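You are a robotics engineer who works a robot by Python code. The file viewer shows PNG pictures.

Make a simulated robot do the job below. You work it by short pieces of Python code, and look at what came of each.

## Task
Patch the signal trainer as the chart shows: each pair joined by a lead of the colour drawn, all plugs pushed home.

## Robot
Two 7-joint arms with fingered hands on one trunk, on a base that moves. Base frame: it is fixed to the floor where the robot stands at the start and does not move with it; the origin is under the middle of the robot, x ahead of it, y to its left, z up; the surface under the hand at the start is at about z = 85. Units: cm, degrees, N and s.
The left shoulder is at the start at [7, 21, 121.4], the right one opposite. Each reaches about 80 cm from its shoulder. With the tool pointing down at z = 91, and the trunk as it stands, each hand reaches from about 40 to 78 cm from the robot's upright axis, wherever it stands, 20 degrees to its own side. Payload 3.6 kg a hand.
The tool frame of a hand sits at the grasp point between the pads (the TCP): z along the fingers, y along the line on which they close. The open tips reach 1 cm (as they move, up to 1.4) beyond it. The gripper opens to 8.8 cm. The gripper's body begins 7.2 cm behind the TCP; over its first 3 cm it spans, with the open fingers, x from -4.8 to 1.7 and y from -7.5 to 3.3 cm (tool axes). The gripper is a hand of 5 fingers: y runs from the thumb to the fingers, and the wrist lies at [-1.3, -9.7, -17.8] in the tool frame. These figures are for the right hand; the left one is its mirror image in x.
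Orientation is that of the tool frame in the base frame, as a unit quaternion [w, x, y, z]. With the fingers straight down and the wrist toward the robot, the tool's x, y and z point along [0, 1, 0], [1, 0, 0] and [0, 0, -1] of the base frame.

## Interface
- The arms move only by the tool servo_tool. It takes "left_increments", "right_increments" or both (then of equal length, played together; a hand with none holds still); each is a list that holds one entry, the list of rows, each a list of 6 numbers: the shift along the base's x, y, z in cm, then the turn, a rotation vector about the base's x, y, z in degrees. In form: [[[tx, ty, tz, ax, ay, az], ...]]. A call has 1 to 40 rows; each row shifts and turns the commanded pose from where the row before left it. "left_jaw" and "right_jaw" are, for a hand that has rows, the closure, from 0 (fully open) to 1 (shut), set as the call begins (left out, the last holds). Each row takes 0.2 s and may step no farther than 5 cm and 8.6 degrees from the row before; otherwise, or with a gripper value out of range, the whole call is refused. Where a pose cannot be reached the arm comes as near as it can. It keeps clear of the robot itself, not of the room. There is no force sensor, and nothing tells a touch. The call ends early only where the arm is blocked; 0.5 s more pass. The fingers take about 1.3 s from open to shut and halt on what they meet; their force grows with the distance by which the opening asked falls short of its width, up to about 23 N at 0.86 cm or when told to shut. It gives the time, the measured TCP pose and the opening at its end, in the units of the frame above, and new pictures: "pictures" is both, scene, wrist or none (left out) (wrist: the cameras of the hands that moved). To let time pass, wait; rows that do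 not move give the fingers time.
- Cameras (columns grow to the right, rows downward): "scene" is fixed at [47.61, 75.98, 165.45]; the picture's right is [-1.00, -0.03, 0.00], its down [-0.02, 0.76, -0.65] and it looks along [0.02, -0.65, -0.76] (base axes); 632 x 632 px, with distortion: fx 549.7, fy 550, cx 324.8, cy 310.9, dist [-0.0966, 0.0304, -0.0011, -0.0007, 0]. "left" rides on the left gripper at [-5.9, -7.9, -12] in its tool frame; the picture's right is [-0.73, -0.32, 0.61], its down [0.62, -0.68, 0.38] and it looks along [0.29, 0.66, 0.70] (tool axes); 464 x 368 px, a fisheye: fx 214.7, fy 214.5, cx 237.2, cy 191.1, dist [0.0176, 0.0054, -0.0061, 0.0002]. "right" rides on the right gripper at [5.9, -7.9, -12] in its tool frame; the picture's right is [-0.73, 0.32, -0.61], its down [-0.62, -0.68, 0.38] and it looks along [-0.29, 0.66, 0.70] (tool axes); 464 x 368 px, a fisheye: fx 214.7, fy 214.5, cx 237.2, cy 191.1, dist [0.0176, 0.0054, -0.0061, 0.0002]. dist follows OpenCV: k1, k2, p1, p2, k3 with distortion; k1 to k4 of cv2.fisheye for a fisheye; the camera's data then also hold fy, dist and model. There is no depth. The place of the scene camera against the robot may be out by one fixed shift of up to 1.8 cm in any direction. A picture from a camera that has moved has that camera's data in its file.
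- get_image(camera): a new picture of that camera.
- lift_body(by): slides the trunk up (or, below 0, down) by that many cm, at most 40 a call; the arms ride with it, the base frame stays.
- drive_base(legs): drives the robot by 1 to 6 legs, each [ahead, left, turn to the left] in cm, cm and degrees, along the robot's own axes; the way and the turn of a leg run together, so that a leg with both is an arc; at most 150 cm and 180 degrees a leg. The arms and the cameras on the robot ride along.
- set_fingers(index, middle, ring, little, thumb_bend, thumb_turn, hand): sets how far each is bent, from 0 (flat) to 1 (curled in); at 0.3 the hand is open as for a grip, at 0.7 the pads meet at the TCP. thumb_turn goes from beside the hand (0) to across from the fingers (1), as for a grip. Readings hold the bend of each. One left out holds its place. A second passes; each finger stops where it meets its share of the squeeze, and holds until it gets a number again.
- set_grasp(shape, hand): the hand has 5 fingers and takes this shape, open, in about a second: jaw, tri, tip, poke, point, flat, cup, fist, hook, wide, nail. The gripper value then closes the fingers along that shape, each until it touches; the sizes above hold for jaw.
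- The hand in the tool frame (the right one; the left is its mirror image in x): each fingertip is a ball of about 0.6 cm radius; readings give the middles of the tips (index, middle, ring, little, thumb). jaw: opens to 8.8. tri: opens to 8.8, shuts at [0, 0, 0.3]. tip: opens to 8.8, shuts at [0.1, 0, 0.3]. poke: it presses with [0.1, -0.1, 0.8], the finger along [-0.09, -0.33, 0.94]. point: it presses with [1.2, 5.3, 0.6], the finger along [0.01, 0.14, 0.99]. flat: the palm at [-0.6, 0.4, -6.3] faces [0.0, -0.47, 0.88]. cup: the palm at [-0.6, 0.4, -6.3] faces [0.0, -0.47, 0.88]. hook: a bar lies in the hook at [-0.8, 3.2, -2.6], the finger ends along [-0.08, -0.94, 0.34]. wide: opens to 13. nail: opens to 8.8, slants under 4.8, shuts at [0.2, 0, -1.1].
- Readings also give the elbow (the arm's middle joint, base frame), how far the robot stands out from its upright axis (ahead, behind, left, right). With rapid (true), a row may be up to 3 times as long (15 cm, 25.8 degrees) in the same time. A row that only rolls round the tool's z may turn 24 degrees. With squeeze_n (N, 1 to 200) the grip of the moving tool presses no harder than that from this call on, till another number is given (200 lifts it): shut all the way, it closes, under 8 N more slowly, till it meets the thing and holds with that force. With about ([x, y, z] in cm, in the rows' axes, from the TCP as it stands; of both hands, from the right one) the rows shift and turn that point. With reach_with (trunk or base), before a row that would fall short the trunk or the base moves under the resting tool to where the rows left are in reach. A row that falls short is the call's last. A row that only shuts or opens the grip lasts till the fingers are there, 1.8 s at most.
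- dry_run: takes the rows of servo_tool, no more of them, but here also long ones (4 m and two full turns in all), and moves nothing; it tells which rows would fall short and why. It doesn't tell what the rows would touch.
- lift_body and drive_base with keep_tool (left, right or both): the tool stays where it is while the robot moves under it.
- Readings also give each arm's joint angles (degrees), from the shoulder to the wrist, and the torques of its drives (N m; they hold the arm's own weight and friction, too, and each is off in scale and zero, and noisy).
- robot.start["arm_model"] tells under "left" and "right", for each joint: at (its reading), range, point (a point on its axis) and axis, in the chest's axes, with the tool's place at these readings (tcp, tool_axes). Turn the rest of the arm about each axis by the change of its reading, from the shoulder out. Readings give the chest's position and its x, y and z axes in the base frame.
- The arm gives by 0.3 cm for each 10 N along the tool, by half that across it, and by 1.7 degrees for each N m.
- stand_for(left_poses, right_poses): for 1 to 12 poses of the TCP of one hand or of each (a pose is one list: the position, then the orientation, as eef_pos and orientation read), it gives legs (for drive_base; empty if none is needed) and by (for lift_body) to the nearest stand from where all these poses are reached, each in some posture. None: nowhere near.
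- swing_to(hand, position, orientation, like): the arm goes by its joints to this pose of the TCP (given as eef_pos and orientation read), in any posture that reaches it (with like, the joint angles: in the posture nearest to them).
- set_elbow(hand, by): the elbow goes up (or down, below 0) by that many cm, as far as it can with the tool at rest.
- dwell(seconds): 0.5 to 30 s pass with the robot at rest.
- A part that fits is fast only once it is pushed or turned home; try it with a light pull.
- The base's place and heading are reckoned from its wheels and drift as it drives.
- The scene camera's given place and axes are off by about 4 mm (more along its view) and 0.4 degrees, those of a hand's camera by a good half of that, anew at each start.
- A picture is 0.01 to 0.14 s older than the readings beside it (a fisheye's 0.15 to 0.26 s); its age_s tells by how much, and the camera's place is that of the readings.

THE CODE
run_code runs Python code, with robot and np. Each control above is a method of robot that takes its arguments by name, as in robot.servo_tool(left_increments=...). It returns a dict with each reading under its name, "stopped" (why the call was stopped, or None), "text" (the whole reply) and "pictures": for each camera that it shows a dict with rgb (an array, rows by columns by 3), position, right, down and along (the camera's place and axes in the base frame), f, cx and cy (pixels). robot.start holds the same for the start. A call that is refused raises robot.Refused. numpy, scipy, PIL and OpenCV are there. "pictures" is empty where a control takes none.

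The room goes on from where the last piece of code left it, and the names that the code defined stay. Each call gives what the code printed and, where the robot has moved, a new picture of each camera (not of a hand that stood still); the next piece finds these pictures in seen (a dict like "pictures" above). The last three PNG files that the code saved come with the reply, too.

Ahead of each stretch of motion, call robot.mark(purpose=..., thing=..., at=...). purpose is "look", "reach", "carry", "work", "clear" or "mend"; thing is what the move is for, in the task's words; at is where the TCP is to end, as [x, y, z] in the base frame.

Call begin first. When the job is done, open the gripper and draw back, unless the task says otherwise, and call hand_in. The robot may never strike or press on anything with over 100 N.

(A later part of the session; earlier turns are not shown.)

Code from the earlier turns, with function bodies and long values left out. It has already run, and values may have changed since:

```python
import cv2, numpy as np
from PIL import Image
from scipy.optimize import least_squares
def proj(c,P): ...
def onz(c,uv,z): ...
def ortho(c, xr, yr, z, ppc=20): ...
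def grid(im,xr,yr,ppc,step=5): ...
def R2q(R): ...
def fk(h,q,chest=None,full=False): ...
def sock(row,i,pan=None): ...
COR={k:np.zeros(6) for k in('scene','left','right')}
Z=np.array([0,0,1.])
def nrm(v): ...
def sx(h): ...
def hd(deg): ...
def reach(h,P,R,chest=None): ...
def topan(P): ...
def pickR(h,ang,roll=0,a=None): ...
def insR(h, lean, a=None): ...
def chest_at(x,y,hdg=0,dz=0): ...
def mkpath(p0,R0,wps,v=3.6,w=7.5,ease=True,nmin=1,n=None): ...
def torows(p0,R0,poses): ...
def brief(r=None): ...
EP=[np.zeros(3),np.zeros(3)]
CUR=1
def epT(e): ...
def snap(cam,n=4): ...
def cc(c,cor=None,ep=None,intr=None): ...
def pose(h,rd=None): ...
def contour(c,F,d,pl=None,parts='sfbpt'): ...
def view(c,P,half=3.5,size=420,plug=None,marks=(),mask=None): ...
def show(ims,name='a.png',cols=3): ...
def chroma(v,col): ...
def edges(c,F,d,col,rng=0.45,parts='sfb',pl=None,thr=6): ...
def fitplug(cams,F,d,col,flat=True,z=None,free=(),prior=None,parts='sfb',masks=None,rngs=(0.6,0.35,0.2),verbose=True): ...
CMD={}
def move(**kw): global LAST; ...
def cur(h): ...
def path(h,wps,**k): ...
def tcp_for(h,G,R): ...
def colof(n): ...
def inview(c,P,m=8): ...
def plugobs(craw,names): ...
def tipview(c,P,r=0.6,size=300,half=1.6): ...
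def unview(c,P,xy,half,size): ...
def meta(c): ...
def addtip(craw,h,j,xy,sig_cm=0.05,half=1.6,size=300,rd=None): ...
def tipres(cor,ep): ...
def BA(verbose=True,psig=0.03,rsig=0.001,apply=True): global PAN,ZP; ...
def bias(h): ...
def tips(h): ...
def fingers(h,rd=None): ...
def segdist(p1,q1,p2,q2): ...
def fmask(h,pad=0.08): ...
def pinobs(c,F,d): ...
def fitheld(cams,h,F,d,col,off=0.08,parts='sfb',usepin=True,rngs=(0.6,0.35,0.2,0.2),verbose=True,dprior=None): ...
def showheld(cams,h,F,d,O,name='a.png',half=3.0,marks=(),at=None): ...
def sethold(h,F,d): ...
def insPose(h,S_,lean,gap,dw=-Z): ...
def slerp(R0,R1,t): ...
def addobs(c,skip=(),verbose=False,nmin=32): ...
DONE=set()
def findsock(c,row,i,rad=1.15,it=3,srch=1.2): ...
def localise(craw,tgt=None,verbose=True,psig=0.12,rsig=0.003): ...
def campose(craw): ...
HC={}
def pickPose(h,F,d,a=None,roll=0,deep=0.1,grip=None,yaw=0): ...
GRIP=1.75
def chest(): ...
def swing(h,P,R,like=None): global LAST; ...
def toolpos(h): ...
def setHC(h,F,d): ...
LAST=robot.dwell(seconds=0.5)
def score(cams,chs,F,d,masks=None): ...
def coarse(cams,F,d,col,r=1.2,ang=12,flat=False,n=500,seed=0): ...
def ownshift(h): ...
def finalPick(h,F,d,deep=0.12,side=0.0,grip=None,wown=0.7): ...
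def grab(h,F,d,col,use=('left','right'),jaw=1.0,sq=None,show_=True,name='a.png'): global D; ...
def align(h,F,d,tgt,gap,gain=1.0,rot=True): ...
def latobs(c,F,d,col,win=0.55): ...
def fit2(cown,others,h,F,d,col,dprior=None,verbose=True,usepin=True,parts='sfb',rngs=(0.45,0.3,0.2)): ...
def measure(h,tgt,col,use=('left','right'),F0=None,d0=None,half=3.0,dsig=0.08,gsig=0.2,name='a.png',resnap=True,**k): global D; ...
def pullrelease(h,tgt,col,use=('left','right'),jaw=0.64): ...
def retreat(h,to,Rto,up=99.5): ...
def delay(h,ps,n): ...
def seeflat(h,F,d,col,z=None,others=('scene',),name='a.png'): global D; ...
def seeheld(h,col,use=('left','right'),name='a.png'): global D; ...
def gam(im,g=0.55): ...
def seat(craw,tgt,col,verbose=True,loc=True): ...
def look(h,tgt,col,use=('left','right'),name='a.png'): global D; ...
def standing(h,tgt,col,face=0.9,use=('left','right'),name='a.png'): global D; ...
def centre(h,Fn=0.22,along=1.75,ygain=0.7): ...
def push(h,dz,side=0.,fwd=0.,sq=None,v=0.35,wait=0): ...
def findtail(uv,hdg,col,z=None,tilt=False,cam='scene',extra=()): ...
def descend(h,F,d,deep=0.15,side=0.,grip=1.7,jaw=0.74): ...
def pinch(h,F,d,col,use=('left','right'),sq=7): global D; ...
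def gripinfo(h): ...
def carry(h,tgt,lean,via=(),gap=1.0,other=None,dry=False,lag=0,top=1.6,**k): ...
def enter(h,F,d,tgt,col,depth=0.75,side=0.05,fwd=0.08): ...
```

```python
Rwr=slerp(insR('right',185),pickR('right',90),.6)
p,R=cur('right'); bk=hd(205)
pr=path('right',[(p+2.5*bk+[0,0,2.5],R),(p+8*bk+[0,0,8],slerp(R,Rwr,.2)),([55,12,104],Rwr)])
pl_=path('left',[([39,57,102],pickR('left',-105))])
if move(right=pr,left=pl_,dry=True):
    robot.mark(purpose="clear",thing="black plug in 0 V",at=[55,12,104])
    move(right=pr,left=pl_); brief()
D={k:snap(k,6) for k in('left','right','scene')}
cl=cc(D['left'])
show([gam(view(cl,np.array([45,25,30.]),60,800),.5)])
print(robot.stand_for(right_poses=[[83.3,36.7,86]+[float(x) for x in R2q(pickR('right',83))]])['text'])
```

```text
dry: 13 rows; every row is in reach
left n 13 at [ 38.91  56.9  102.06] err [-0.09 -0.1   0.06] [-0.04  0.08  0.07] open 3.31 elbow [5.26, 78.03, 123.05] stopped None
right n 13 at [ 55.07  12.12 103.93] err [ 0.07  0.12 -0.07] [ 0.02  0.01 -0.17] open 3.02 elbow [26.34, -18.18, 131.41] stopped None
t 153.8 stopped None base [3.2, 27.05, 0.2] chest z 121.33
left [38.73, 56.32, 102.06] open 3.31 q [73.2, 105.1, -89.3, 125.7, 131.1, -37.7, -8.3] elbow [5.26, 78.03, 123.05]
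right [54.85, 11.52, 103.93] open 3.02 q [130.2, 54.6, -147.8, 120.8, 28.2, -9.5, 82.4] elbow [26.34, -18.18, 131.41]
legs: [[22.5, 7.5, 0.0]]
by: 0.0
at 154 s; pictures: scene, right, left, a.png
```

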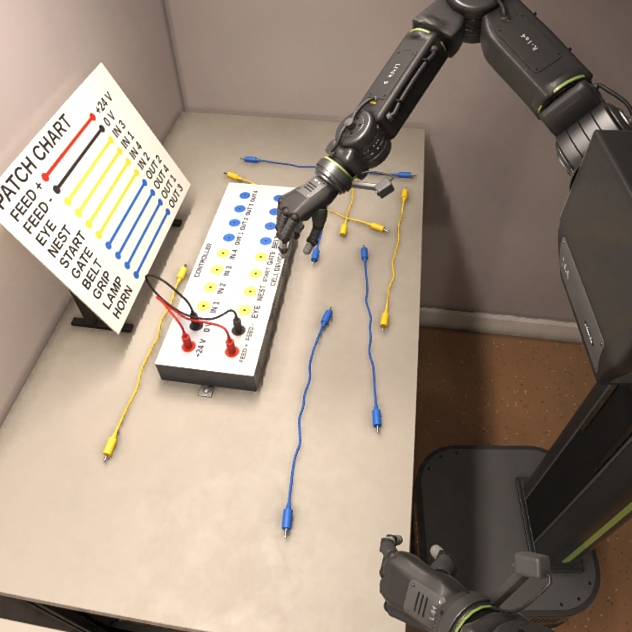

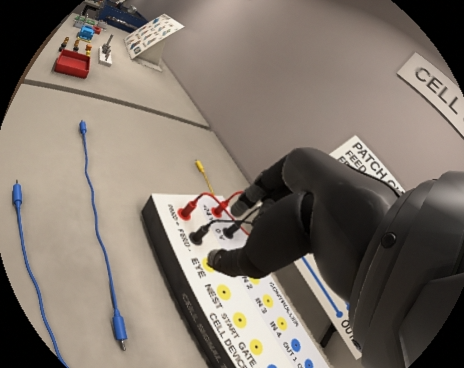

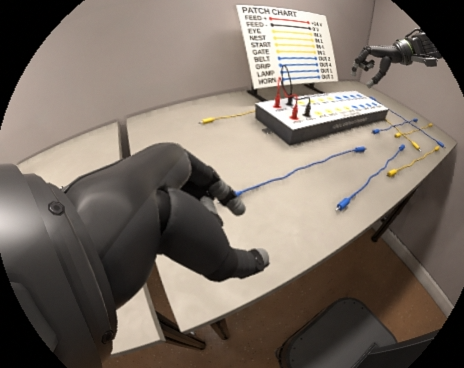

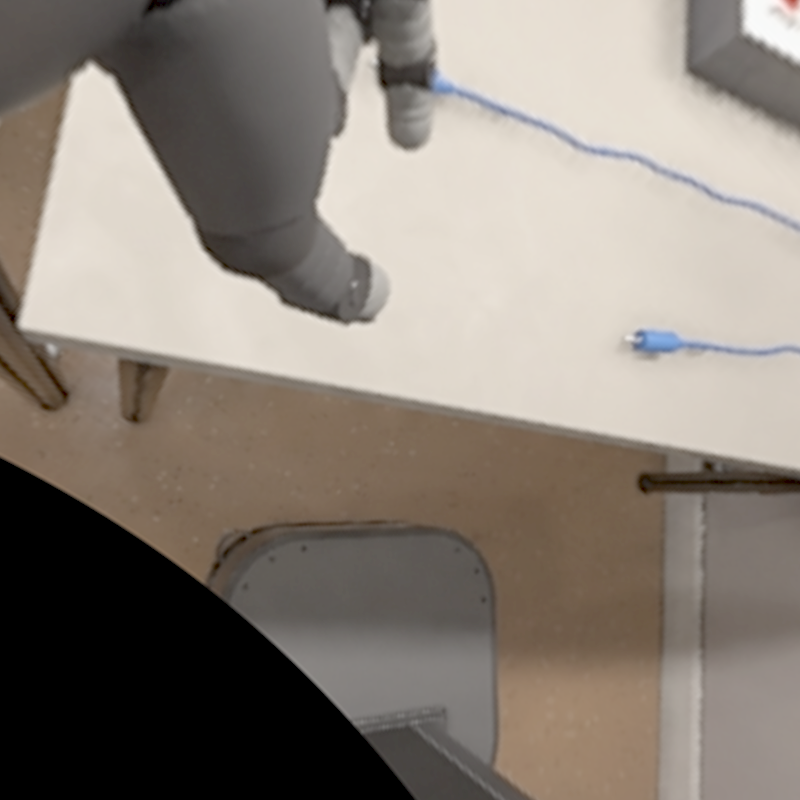

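```python
Pv=np.array([45,25,30.])
for nm,xy,z in(('left leg foot',(132,420),0),('right leg foot',(645,484),0),('base front',(380,522),18),('base right',(497,650),18),('base fl corner',(222,545),10),('column foot',(445,722),22),('column foot',(355,725),22)):
    print(nm,onz(cl,unview(cl,Pv,xy,60,800),z)[0])
Ft_,dt_,im2=findtail((110,446),83,'yellow')
Pg,Rg=pickPose('right',Ft_,dt_,deep=0.08)
for st in((20,22,0,0),(22,22,0,0),(22,20,0,0),(18,22,8,0)):
    ch=chest_at(*st); print(st)
    for P,R in((Pg,Rg),([76,37,124],Rg),([58,36,124],Rg),(sock(1,2)+[0,0,2],insR('right',195)),([55,34,86],pickR('right',120)),(sock(0,3)+[0,0,2],insR('right',185))):
        q,e=reach('right',P,R,ch); print('  ',np.round(P),round(e,2),q.round(0),fk('right',q,ch,True)[2][3].round(0))
```

```text
left leg foot [43.22 61.51  0.  ]
right leg foot [ 32.44 -52.66   0.  ]
base front [26.24 23.25 18.  ]
base right [ 3.86  1.24 18.  ]
base fl corner [22.76 47.27 10.  ]
column foot [-4.85 13.64 22.  ]
column foot [-3.11 28.73 22.  ]
F [84.01 39.26 85.75] d [0.113, 0.994, 0.0] hdg 83.5 {} n [38] med px [0.18] sd [0.03 0.03 0.  ] [1.2  0.17]
(20, 22, 0, 0)
   [84. 37. 86.] 0.0 [ 43. -12. -39.  49.  14. -38.  60.] [ 49.   9. 101.]
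   [ 76  37 124] 0.0 [ 95.   7. -67.  86.  57. -75.  98.] [ 58.  -0. 125.]
   [ 58  36 124] 0.0 [121.  14. -84. 121.  71. -74. 137.] [ 53.  -4. 137.]
   [72. 12. 92.] 0.0 [  87.   52. -119.  110.   35.   -3.  -21.] [ 48. -22. 119.]
   [55 34 86] 0.0 [ 21.  20. -59. 112.  34. -52.  47.] [39. -7. 94.]
   [64.  8. 92.] 0.0 [ 48.  69. -81. 130.  24. -22. -23.] [ 38. -27. 113.]
(22, 22, 0, 0)
   [84. 37. 86.] 0.01 [ 39. -10. -40.  58.  11. -42.  62.] [ 50.   8. 100.]
   [ 76  37 124] 0.0 [ 96.   8. -69.  91.  57. -76. 102.] [ 60.  -1. 126.]
   [ 58  36 124] 0.0 [122.  13. -83. 124.  72. -76. 141.] [ 55.  -3. 138.]
   [72. 12. 92.] 0.0 [  83.   55. -115.  115.   35.   -7.  -23.] [ 49. -23. 118.]
   [55 34 86] 0.0 [ 18.  20. -60. 115.  31. -53.  49.] [40. -7. 94.]
   [64.  8. 92.] 0.0 [ 42.  71. -77. 134.  20. -23. -21.] [ 38. -27. 112.]
(22, 20, 0, 0)
   [84. 37. 86.] 0.0 [ 40. -14. -40.  53.   9. -40.  64.] [ 50.   8. 100.]
   [ 76  37 124] 0.0 [ 97.   5. -70.  87.  57. -76. 103.] [ 60.  -1. 126.]
   [ 58  36 124] 0.0 [123.  10. -84. 120.  71. -75. 141.] [ 55.  -3. 138.]
   [72. 12. 92.] 0.0 [  79.   53. -110.  115.   35.  -10.  -25.] [ 49. -24. 117.]
   [55 34 86] 0.01 [ 18.  17. -61. 113.  29. -54.  50.] [40. -7. 93.]
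   [64.  8. 92.] 0.0 [ 42.  67. -77. 134.  18. -28. -20.] [ 40. -28. 111.]
(18, 22, 8, 0)
   [84. 37. 86.] 0.0 [ 41.  -4. -35.  56.  14. -41.  61.] [ 49.   9. 100.]
   [ 76  37 124] 0.0 [ 95.  17. -68.  90.  57. -76. 100.] [ 59.  -0. 125.]
   [ 58  36 124] 0.0 [121.  23. -86. 124.  71. -77. 138.] [ 54.  -4. 137.]
   [72. 12. 92.] 0.0 [  87.   63. -119.  112.   39.   -3.  -26.] [ 48. -21. 119.]
   [55 34 86] 0.0 [ 18.  26. -53. 115.  34. -51.  50.] [40. -8. 95.]
   [64.  8. 92.] 0.0 [ 33.  78. -67. 132.  18. -19. -16.] [ 38. -26. 114.]
at 154 s; pictures: none, as the robot has not moved
```

```python
def drive(dx,dy,dh=0,**k):
    global LAST,CUR
    LAST=robot.drive_base(legs=[[dx,dy,dh]],**k); EP.append(EP[CUR].copy()); CUR=len(EP)-1; CMD['left']=CMD['right']=None; brief()
def anchor(use=('left','right')):
    global D
    D={k:snap(k,5) for k in use}
    for it in range(2):
        O=[addobs(D[k],nmin=30) for k in use]; O=[o for o in O if o['o']]
        def res(x):
            R=[]
            for j,o in enumerate(O):
                P=np.array([sock(a,b) for a,b,_ in o['o']]);U=np.array([u for _,_,u in o['o']]);e=x[3+6*j:9+6*j]
                R+=[((proj(cc(o['cam'],COR[o['cam']['name']]+e,x[:3]),P)-U)/.1).ravel(),e/np.r_[[.1]*3,[.003]*3]]
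            return np.concatenate(R+[(x[:3]-EP[CUR-1])/[.8,.8,.008]])
        x=least_squares(res,np.r_[EP[CUR],np.zeros(6*len(O))],loss='soft_l1',f_scale=2).x; EP[CUR]=x[:3].copy()
    print('epoch',EP[CUR][:2],np.degrees(EP[CUR][2]).round(2),[len(o['o']) for o in O],x[3:].reshape(-1,6)[:,:3].round(2).tolist())
    for h in('left','right'):CMD[h]=None
robot.mark(purpose="reach",thing="rear yellow lead's left plug",at=Pg.tolist())
drive(17.5,-4.5); anchor()
```

```text
t 155.3 stopped None base [20.75, 22.43, -0.2] chest z 121.31
left [56.79, 51.51, 101.96] open 3.31 q [73.2, 105.6, -89.3, 126.1, 131.2, -37.7, -8.5] elbow [22.4, 73.59, 122.78]
right [72.6, 6.59, 103.78] open 3.02 q [130.5, 55.0, -147.8, 121.4, 28.0, -9.9, 82.4] elbow [43.57, -22.82, 131.8]
epoch [-0.86  1.13] 0.15 [12, 6] [[-0.03, 0.06, -0.02], [0.06, 0.01, -0.02]]
at 155 s; pictures: scene, right, left
```

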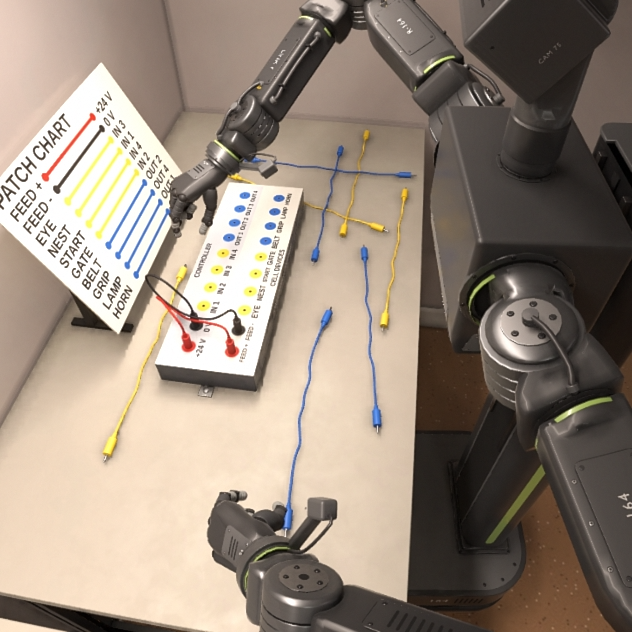

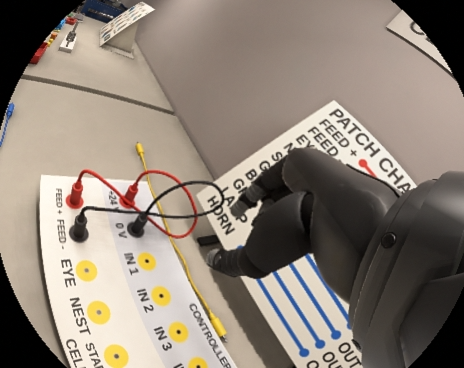

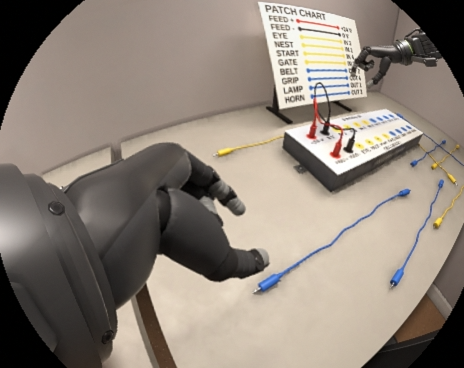

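```python
Pg,Rg=pickPose('right',Ft_,dt_,deep=0.08,a=38)
p,R=cur('right')
pr=path('right',[([72,22,108],slerp(R,Rg,.6)),([81,36,100],Rg),(Pg+[0,0,6],Rg),(Pg+[0,0,1.5],Rg)])
if move(right=pr+mkpath(*pr[-1],[(Pg,Rg)]),dry=True):
    move(right=pr,right_jaw=0.66); brief()
    anchor(('left',)); print(D['left']['position'])
    F,d=seeflat('right',Ft_,dt_,'yellow',others=('left','scene'))
```

```text
dry: 16 rows; every row is in reach
right n 15 at [83.42 37.44 87.73] err [-0.43  0.12  0.36] [-0.51 -0.29  0.12] open 2.88 elbow [57.66, 4.44, 113.47] stopped None
t 159.6 stopped None base [20.79, 22.45, -0.2] chest z 121.36
left [56.48, 51.73, 102.11] open 3.31 q [73.1, 105.2, -89.3, 125.9, 130.9, -37.5, -8.2] elbow [22.98, 73.81, 122.7]
right [84.37, 36.27, 87.73] open 2.88 q [77.5, -0.4, -112.6, 57.6, 37.7, -26.8, 120.3] elbow [57.66, 4.44, 113.47]
epoch [0.53 0.86] 0.2 [12] [[-0.01, -0.01, -0.0]]
[ 49.62  57.03 115.05]
F [84.03 39.28 85.75] d [0.108, 0.994, -0.0] hdg 83.8 {} n [18] med px [0.1] sd [0.02 0.02 0.  ] [1.43 0.17]
  ownshift [ 0.08 -0.09 -0.08] yaw off -0.1
at 160 s; pictures: scene, right, a.png
```

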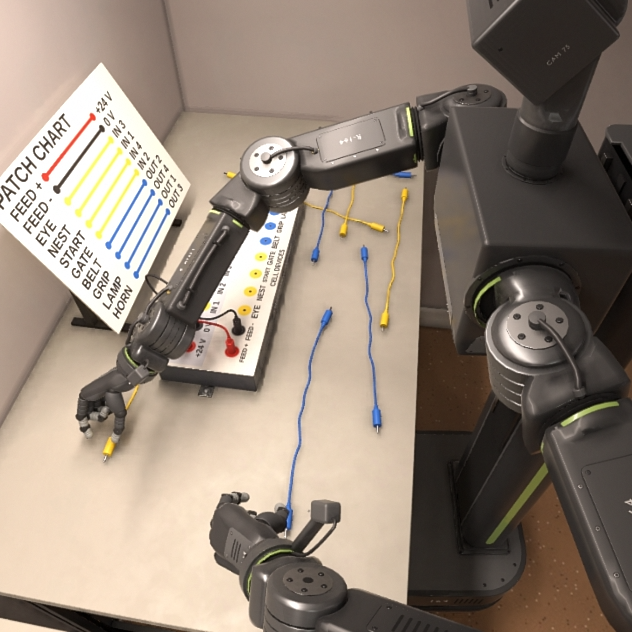

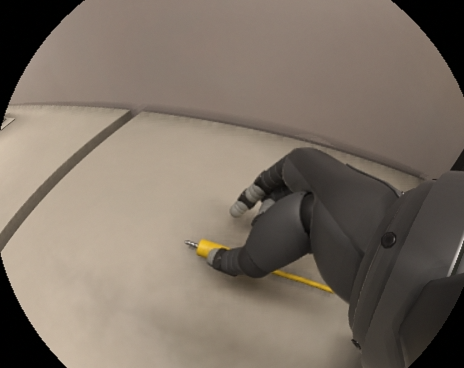

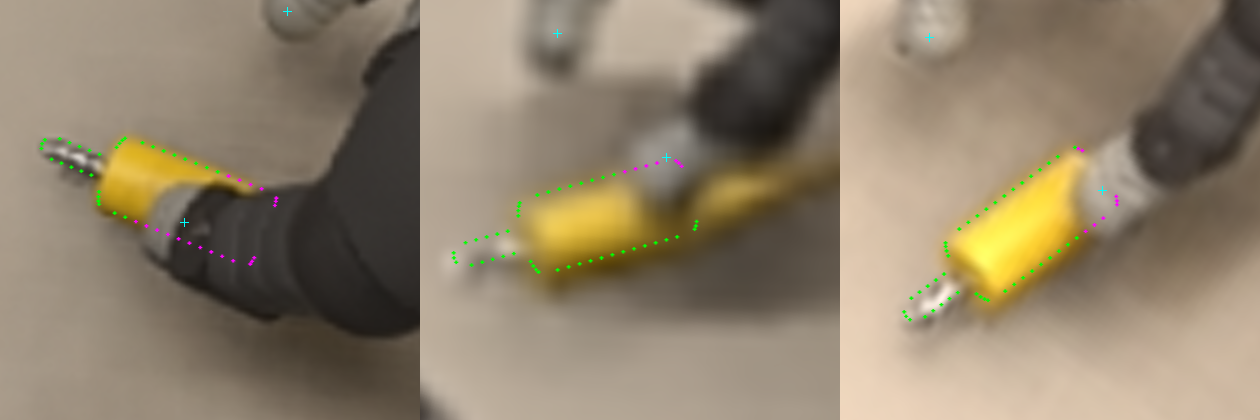

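```python
def pinch(h,F,d,col,use=('left','right'),sq=7,rise=0.2):
    global D
    p,R=cur(h); move(**{h:[(p+[0,0,rise*t],R) for t in(0,.4,.8,1,1,1,1,1)],h+'_jaw':1.0},squeeze_n=sq)
    D={k:snap(k,4) for k in [h]+[u for u in use if u!=h]}; cams=[localise(D[k],verbose=False) for k in D]
    F,d,O=fitheld(cams,h,F,d,col,off=0.06,rngs=(.4,.25,.2),dprior=(d,np.array([.1,.1,.03])),verbose=False); setHC(h,F,d); print('  F',F); gripinfo(h)
    showheld(cams,h,F,d,O,half=3.2,marks=tips(h),at=F-GRIP*d); return F,d
F=F+[-.03,0,-.05]
p,R=cur('right'); P1,R1=finalPick('right',F,d,0.12,0,1.7); print(P1-p)
move(right=path('right',[(np.r_[P1[:2],p[2]-.4],R1),(P1,R1)],v=0.6),right_jaw=0.72); print(tips('right'),F-1.7*d)
```

```text
[-0.98  0.26 -1.89]
right n 6 at [84.02 37.38 85.94] err [ 0.22 -0.07  0.1 ] [ 0.36 -0.02 -0.  ] open 2.51 elbow [56.93, 4.34, 112.32] stopped None
[[85.8  37.4  85.77]
 [82.11 37.78 85.88]] [83.81 37.59 85.7 ]
at 161 s; pictures: scene, right
```

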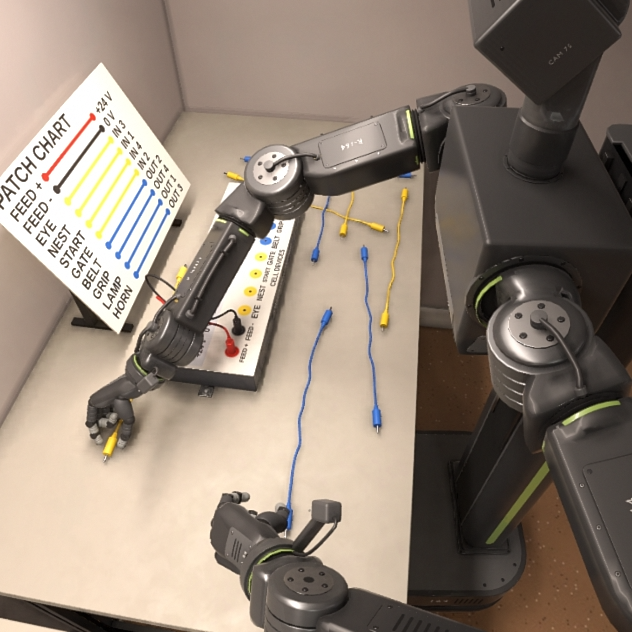

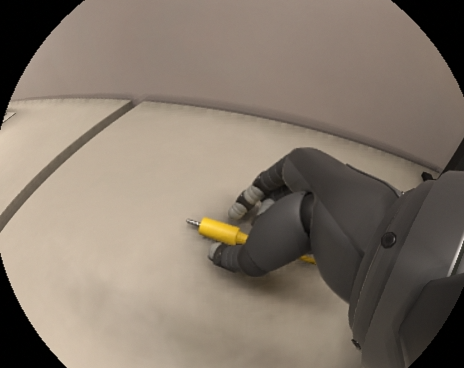

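```python
F,d=pinch('right',F,d,'yellow',use=('left','scene'),rise=0.12)
```

```text
right n 8 at [83.88 37.36 85.88] err [ 0.08 -0.09 -0.08] [ 0.26  0.09 -0.05] open 0.89 elbow [56.93, 4.34, 112.32] stopped None
  F [83.87 39.38 85.93]
  grip: tips [[0.08, 0.98, 0.26], [0.21, -1.2, 0.14]] along 1.73 F.n -0.14 a 43.8 yaw 2.7 opening 0.89
at 163 s; pictures: scene, right, a.png
```

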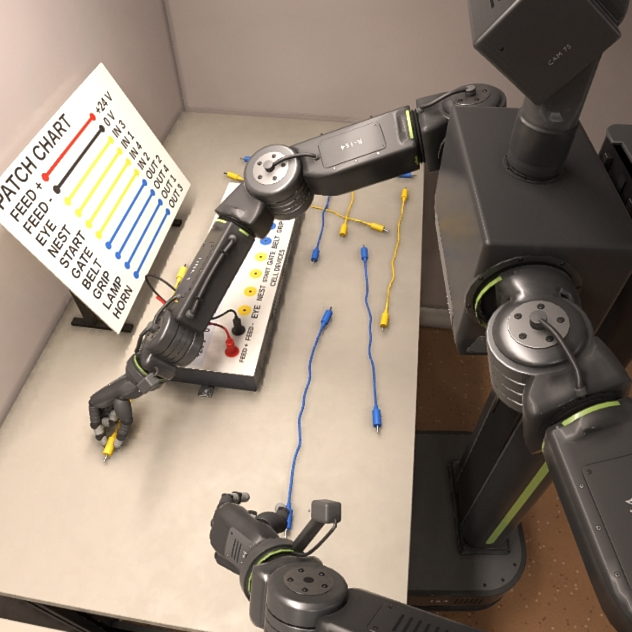

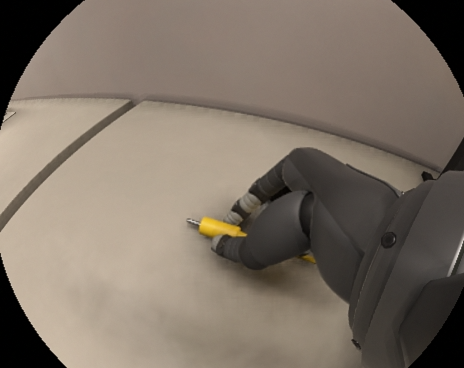

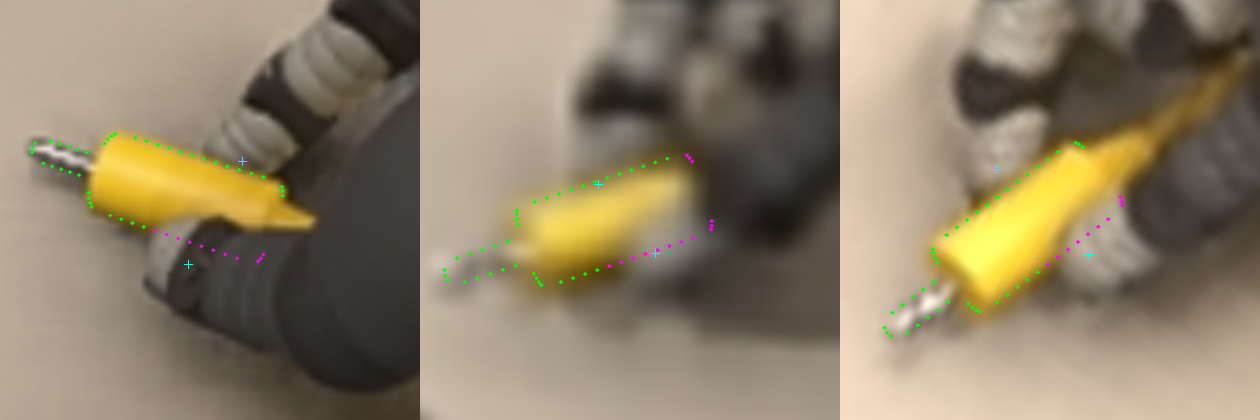

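```python
YP={'right':-0.1,'left':0.02}
def ownfit(h,col,a=None,show_=False):
    """in-hand pose from the hand's own camera, with the axis midway between the pads"""
    global D
    D[h]=snap(h,4); c=localise(D[h],verbose=False); p,R=campose(D[h]); Ft,dt=HC[h]
    a0=np.radians(a) if a is not None else np.arcsin(dt[2])
    def prior(F,d):
        G=(F-GRIP*d-p)@R; return [(G[1]-YP[h])/0.02,(np.arcsin(d@R[:,2])-a0)/0.01]
    F,d=fitplug([c],p+R@Ft,R@dt,col,flat=False,prior=prior,masks=fmask(h),rngs=(.4,.25,.2),verbose=False)
    setHC(h,F,d); gripinfo(h)
    if show_: showheld([c],h,F,d,[0],half=3,at=F-d)
    return F,d
F,d=ownfit('right','yellow',a=38)
p,R=cur('right'); Ph,Rh=insPose('right',sock(1,2),195,1.0)
pr=path('right',[(p+[0,0.5,3],R),([82,42,98],R),([79,44,110],slerp(R,Rh,.1)),([72,44,121],slerp(R,Rh,.25))],v=3)
if move(right=pr,dry=True):
    robot.mark(purpose="carry",thing="rear yellow lead out from behind the trainer to IN 1",at=Ph.tolist())
    move(right=pr); ownfit('right','yellow')
    Image.fromarray(snap('left')['rgb']).resize((928,736),Image.BICUBIC).save('a.png')
```

```text
grip: tips [[0.08, 0.98, 0.26], [0.21, -1.2, 0.14]] along 1.84 F.n 0.10 a 38.1 yaw -0.2 opening 0.89
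dry: 15 rows; every row is in reach
right n 15 at [ 72.12  43.91 120.74] err [ 0.12 -0.09 -0.26] [ 0.08  0.42 -0.09] open 0.58 elbow [55.2, 2.91, 134.76] stopped None
  grip: tips [[0.22, 0.4, 0.34], [0.1, -0.81, 0.07]] along 1.82 F.n 0.10 a 38.1 yaw -0.4 opening 0.58
at 167 s; pictures: scene, right, a.png
```

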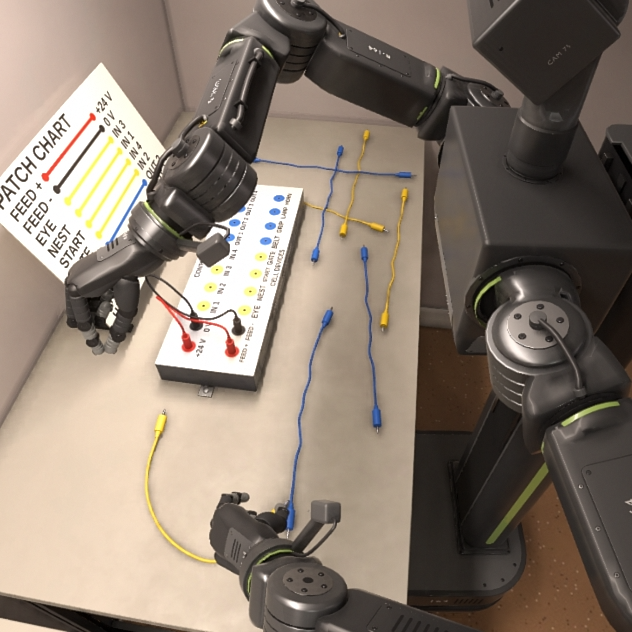

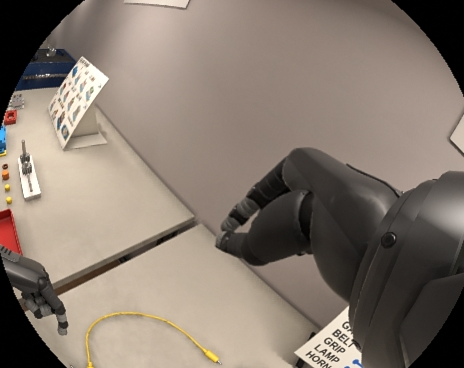

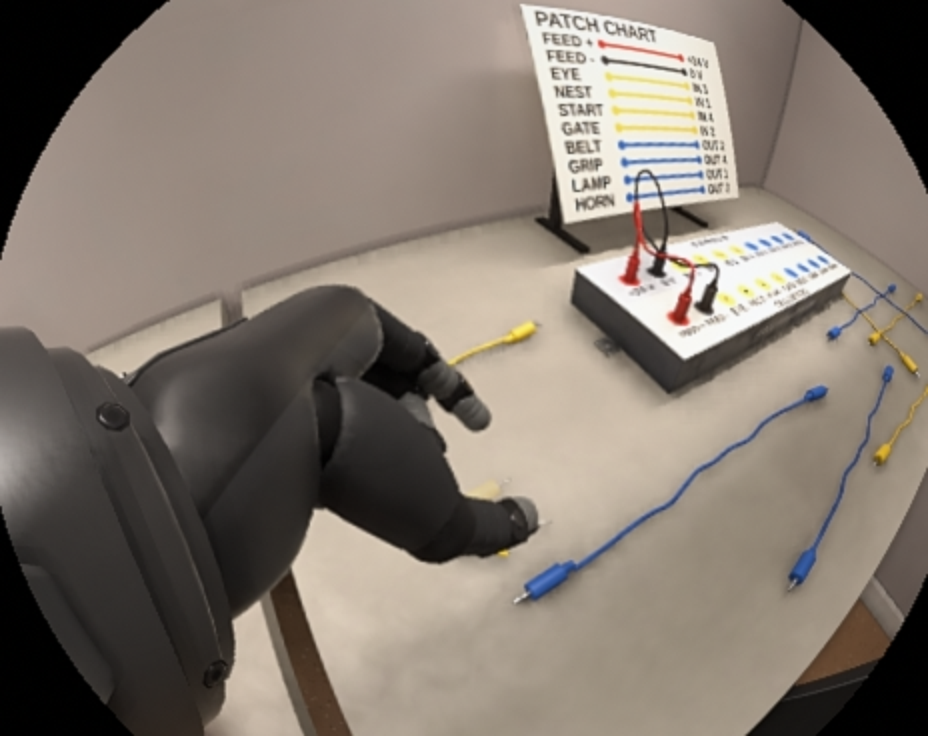

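```python
LAST=robot.dwell(seconds=1.0)
D={k:snap(k,5) for k in('left','right','scene')}
cs=localise(D['scene']);cr_=cc(D['right']);cl=localise(D['left'])
xr=(45,90);yr=(20,66)
Image.fromarray(np.hstack([grid(ortho(c,xr,yr,85.6,11),xr,yr,11) for c in(cs,cr_)])).save('a.png')
```

```text
scene 13 sockets; own [ 0.08 -0.1  -0.1 ] [-0.06 -0.03  0.01] rms 0.05 target []
left 14 sockets; own [0.06 0.07 0.09] [ 0.01 -0.03 -0.06] rms 0.10 target []
at 169 s; pictures: scene, a.png
```

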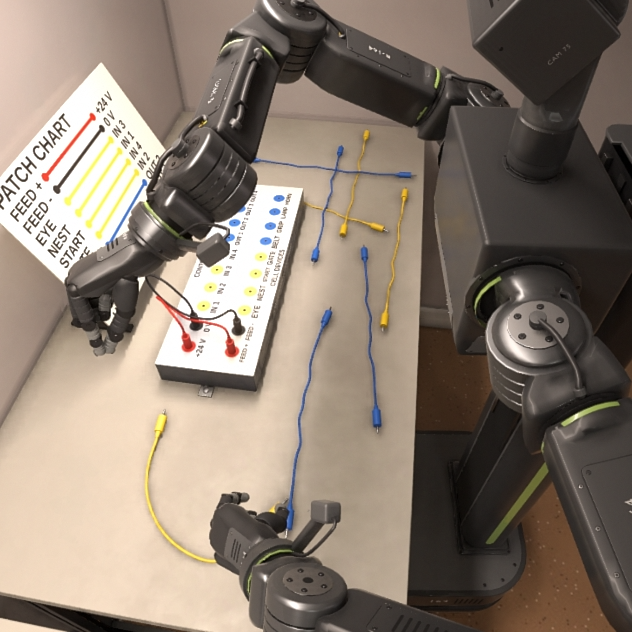

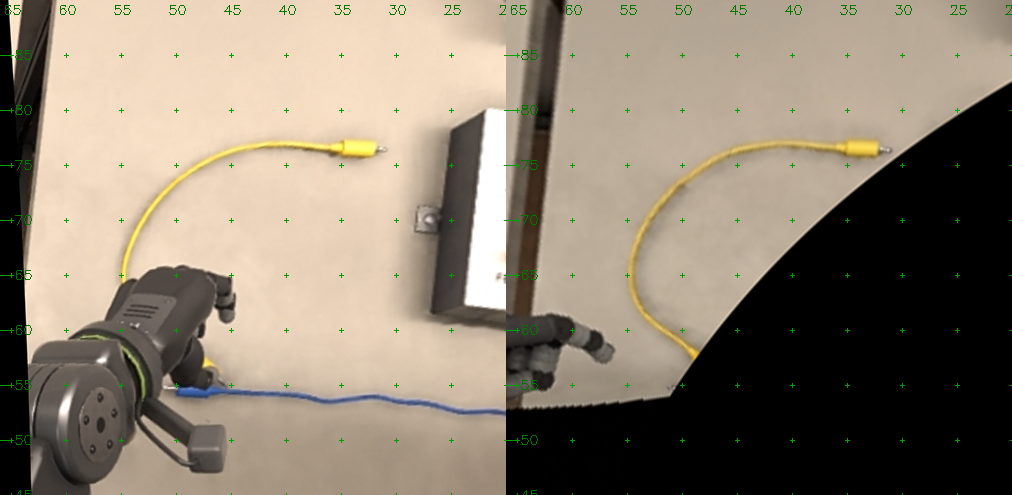

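```python
ZP=85.72
Ft_,dt_,im2=findtail((161,421),-91,'yellow')
Pg,Rg=pickPose('left',Ft_,dt_,deep=-0.1,a=39)
Rwr=slerp(insR('right',185),pickR('right',90),.5)
p,R=cur('right')
pr=path('right',[([66,15,115],slerp(R,Rwr,.5)),([60,-16,99],Rwr)],v=4.2)
pl_=path('left',[(Pg+[-4,5,10],Rg),(Pg+[0,0,4],Rg),(Pg+[0,0,1.3],Rg)]); pl_=delay('left',pl_,len(pr)-len(pl_))
if move(right=pr,left=pl_+mkpath(*pl_[-1],[(Pg,Rg)]),dry=True):
    robot.mark(purpose="mend",thing="yellow lead on the bench, its far plug",at=Pg.tolist())
    move(right=pr,left=pl_,right_jaw=0.66,left_jaw=0.66); brief()
    F,d=seeflat('left',Ft_,dt_,'yellow',others=('scene',))
```

```text
F [76.49 32.31 85.72] d [-0.04, -0.999, -0.0] hdg -92.3 {} n [38] med px [0.13] sd [0.03 0.03 0.  ] [1.04 0.17]
dry: 19 rows; every row is in reach
left n 18 at [76.75 34.02 87.15] err [ 0.12 -0.24 -0.17] [ 0.33  0.05 -0.26] open 3.24 elbow [46.93, 64.68, 109.99] stopped None
right n 18 at [ 60.   -16.08  98.78] err [-0.   -0.08 -0.22] [ 0.1   0.26 -0.18] open 2.84 elbow [19.54, -27.35, 113.31] stopped None
t 173.5 stopped None base [20.79, 22.45, -0.2] chest z 121.24
left [76.33, 33.12, 87.15] open 3.24 q [58.6, 49.7, -85.3, 96.0, 53.5, -22.5, 70.0] elbow [46.93, 64.68, 109.99]
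right [59.4, -16.92, 98.78] open 2.84 q [124.8, 115.8, -129.5, 114.9, 118.8, -48.1, -61.9] elbow [19.54, -27.35, 113.31]
F [76.51 32.4  85.72] d [-0.047, -0.999, -0.0] hdg -92.7 {} n [20] med px [0.06] sd [0.02 0.01 0.  ] [0.93 0.17]
  ownshift [-0.05 -0.    0.19] yaw off -0.1
at 173 s; pictures: scene, right, left, a.png
```

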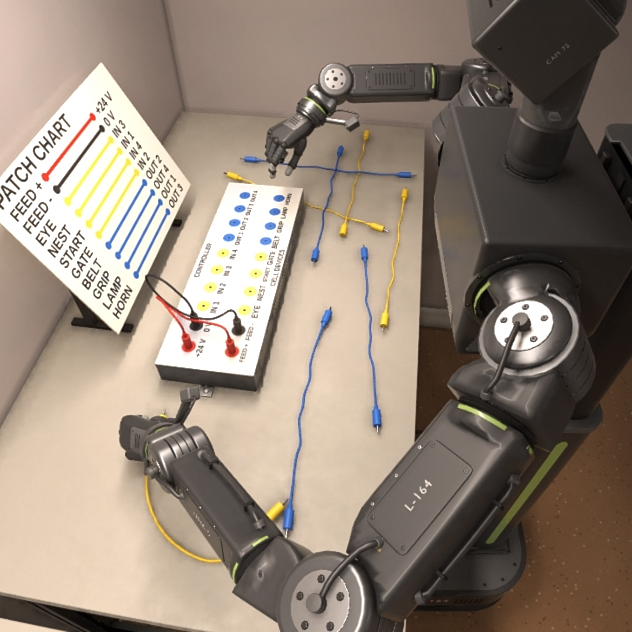

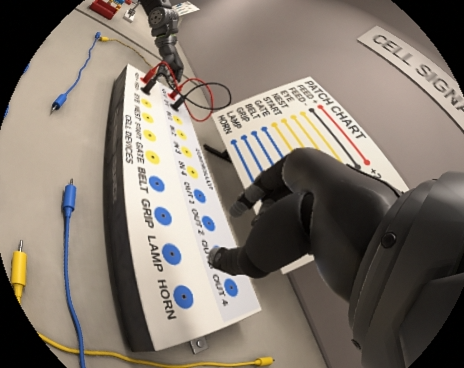

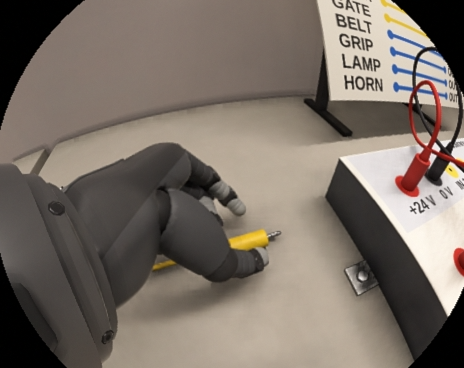

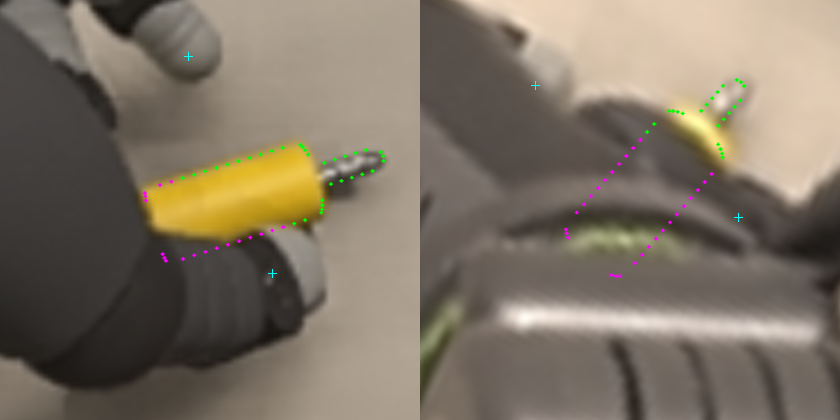

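```python
FN={'right':0.30,'left':0.27}
def settle(h,F,d,col,grip=1.7,side=0.,jaw=0.73,z=None):
    """lower the open pinch until the plug's axis is FN below the tool origin (camera's reckoning)"""
    for it in range(3):
        p,R=campose(D[h]); up=nrm(Z-d*d[2]); Rc=cur(h)[1]
        want=F-(grip+0.2)*d+FN[h]*up-(YP[h]-side)*R[:,1]; v=want-p; rem=-(v@up)
        print('  settle',it,'to go',v,'rem %.2f'%rem)
        if it and abs(rem)<0.06 and abs(v@R[:,1])<0.3: break
        if it==2: break
        q=cur(h)[0]+v+(0.12*up if it==0 else 0)
        wp=[(np.r_[q[:2],cur(h)[0][2]-.4],Rc),(q,Rc)] if rem>0.8 else [(q,Rc)]
        move(**{h:path(h,wp,v=0.6),h+'_jaw':jaw})
        D[h]=snap(h,4); c=localise(D[h],verbose=False)
        F,d=fitplug([c],F,d,col,z=F[2],flat=abs(d[2])<.01,prior=None if abs(d[2])<.01 else (lambda F_,d_,dz=d[2]:[(d_[2]-dz)/.005]),rngs=(.35,.2,.2),masks=fmask(h),verbose=False)
    setHC(h,F,d); return F,d
def pinch(h,col,sq=7,rise=0.0):
    p,R=cur(h); move(**{h:[(p,R)],h+'_jaw':1.0},squeeze_n=sq)
    return ownfit(h,col,show_=True)
F,d=settle('left',F,d,'yellow')
F,d=pinch('left','yellow')
```

```text
settle 0 to go [-0.13  0.28 -1.34] rem 1.34
left n 4 at [76.51 34.51 86.12] err [ 0.01 -0.03  0.03] [ 0.33  0.05 -0.26] open 2.49 elbow [46.69, 64.59, 109.25] stopped None
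  settle 1 to go [ 0.13 -0.2  -0.36] rem 0.36
left n 1 at [76.75 34.28 85.91] err [ 0.12 -0.06  0.17] [ 0.33  0.05 -0.26] open 2.53 elbow [47.1, 64.7, 109.44] stopped None
  settle 2 to go [-0.09 -0.01  0.03] rem -0.03
left n 1 at [76.67 34.2  85.9 ] err [ 0.04 -0.14  0.16] [ 0.33  0.05 -0.26] open 1.64 elbow [46.72, 64.51, 109.24] stopped None
  grip: tips [[-0.14, 1.13, 0.16], [-0.16, -1.1, 0.13]] along 1.62 F.n 0.12 a 38.7 yaw 0.5 opening 1.64
at 177 s; pictures: scene, left, a.png
```

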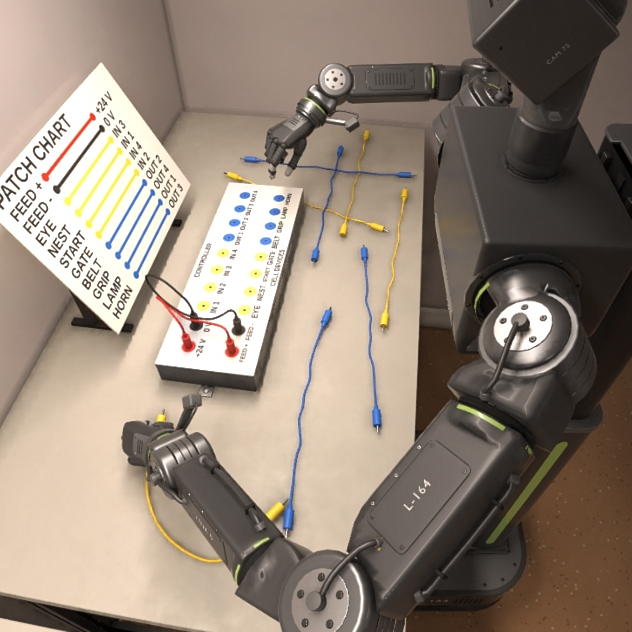

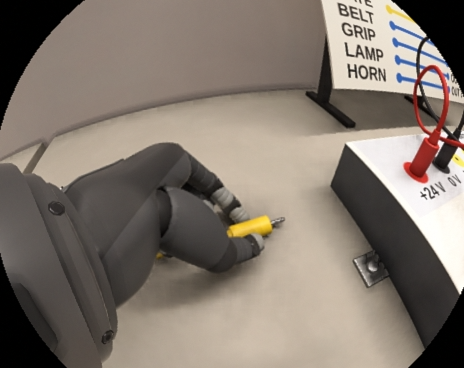

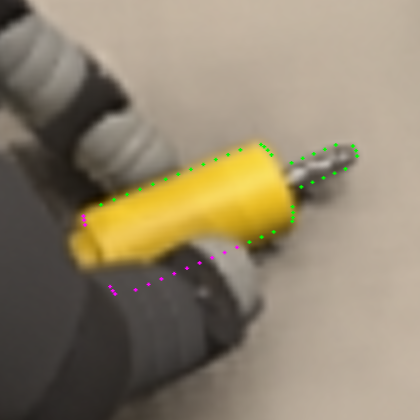

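```python
p,R=cur('left'); print(LAST['left_joint torques'][:4])
move(left=[(p,R),(p-[0,0,.1],R),(p-[0,0,.22],R)],left_jaw=0.77); print(LAST['left_fingertips'][::4],LAST['left_joint torques'][:4])
D['left']=snap('left',2); localise(D['left'],verbose=False); print(campose(D['left'])[0])
F,d=pinch('left','yellow',sq=9); print(LAST['left_joint torques'][:4],campose(D['left'])[0])
```

```text
[7.69, 3.8, 4.18, 2.14]
left n 3 at [76.73 34.33 85.77] err [ 0.1  -0.01  0.25] [ 0.43 -0.21 -0.26] open 1.92 elbow [47.14, 64.2, 109.38] stopped None
[[-0.14, 1.13, 0.16], [-0.27, -1.3, 0.14]] [5.83, 3.42, 2.01, 0.59]
[76.67 34.3  85.96]
left n 1 at [76.78 34.33 85.78] err [ 0.15 -0.01  0.26] [ 0.4  -0.19 -0.18] open 1.56 elbow [47.14, 64.2, 109.38] stopped None
  grip: tips [[-0.14, 0.93, 0.16], [-0.31, -1.09, 0.25]] along 1.59 F.n 0.06 a 38.8 yaw 2.4 opening 1.56
[5.52, 2.66, 2.54, 1.35] [76.73 34.31 85.97]
at 179 s; pictures: scene, a.png
```

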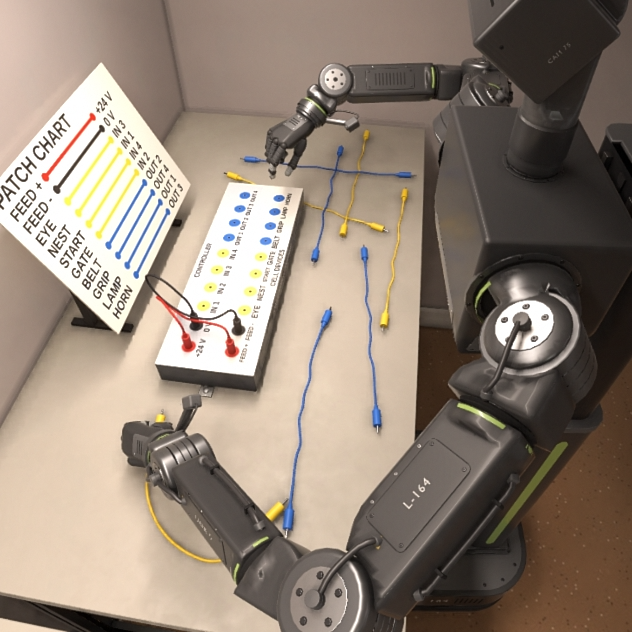

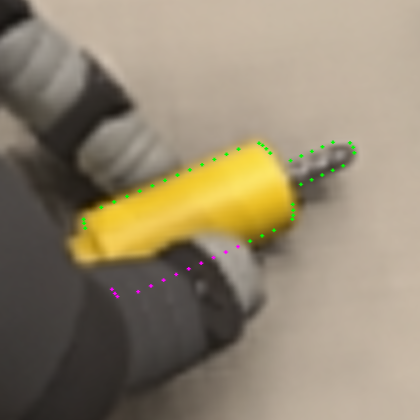

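```python
robot.mark(purpose="carry",thing="yellow plug to IN 3",at=(sock(1,4)+[0,0,2]).tolist())
p,R=cur('left')
move(left=[(p+[0,0,z],R) for z in(.25,.5,1.0,2.0,3.0,3.5)])
F,d=ownfit('left','yellow',show_=True); print(LAST['left_bend'])
```

```text
left n 6 at [76.75 34.22 89.06] err [ 0.12 -0.12  0.04] [-0.11  0.03 -0.08] open 1.48 elbow [46.64, 65.41, 111.11] stopped None
  grip: tips [[-0.12, 1.09, 0.38], [-0.09, -1.11, 0.17]] along 1.52 F.n 0.15 a 38.9 yaw -0.8 opening 1.48
[0.66, 0.99, 1.0, 1.0, 0.64, 1.0]
at 181 s; pictures: scene, left, a.png
```

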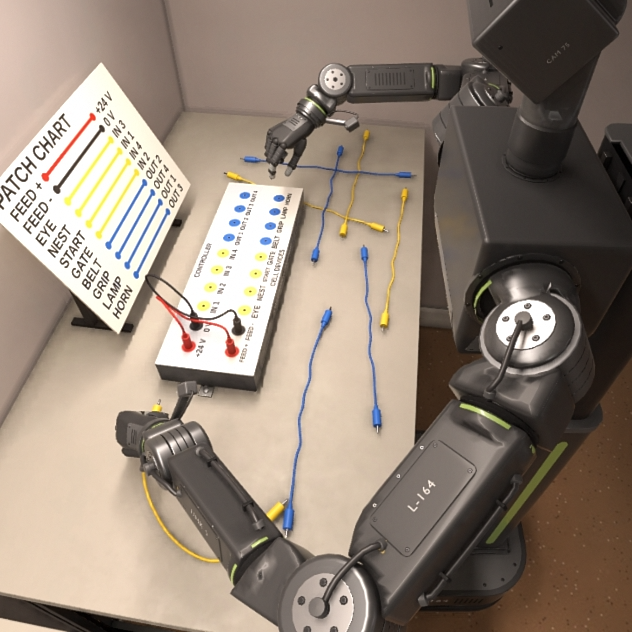

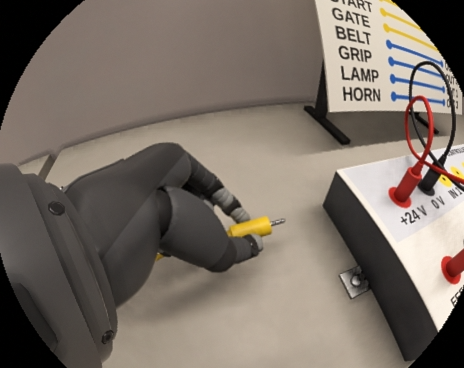

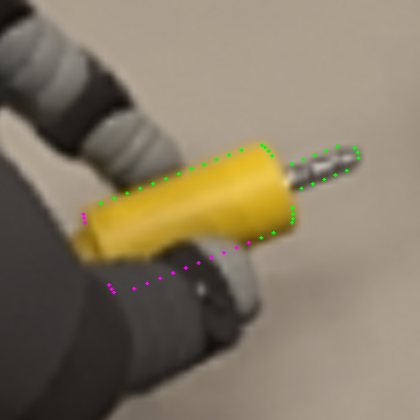

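```python
p,R=cur('left'); Ph,Rh=insPose('left',sock(1,4),186,1.0)
pl_=path('left',[([66,33,91.5],R),([56.5,27,94],slerp(R,Rh,.15)),([56,12,97],slerp(R,Rh,.5))],v=2.8)
if move(left=pl_+mkpath(*pl_[-1],[([64,3,98],Rh),(Ph,Rh)]),dry=True):
    move(left=pl_); F,d=ownfit('left','yellow',show_=True)
```

```text
dry: 28 rows; left hand would fall short: row 9 (row 9: joint 4 at its end (1 is at the shoulder); short by 0.6 cm and 1.0 degrees; another posture of the arm reaches the last pose; with reach_with the robot looks for a place from which the rows are in reach)
left fingertips at the last pose, as now bent (base frame): [[70.9, 0.6, 94.0], [67.4, 1.5, 97.7], [67.8, 1.8, 99.2], [68.0, 1.9, 100.3], [70.6, 2.7, 94.0]]
at 181 s; pictures: scene
```

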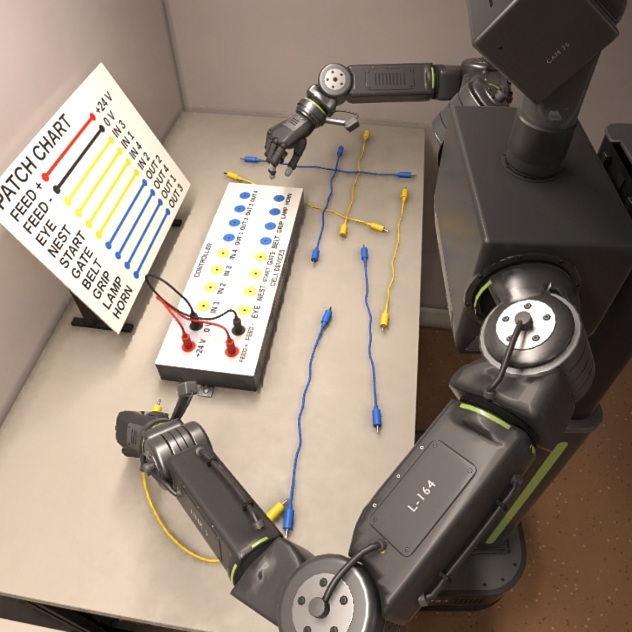

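```python
pl_=path('left',[([67,33,92],R),([59,27,94.5],slerp(R,Rh,.1)),([58,12,97],slerp(R,Rh,.5))],v=2.8)
if move(left=pl_+mkpath(*pl_[-1],[([64,3,98],Rh),(Ph,Rh)]),dry=True):
    move(left=pl_); F,d=ownfit('left','yellow',show_=True)
```

```text
dry: 27 rows; every row is in reach
left n 15 at [57.88 11.76 97.02] err [-0.12 -0.24  0.02] [-0.13  0.12 -0.04] open 1.13 elbow [57.41, 47.8, 113.56] stopped None
  grip: tips [[-0.12, 1.09, 0.38], [-0.19, -1.12, 0.19]] along 1.66 F.n 0.31 a 38.9 yaw 7.2 opening 1.13
at 184 s; pictures: scene, left, a.png
```

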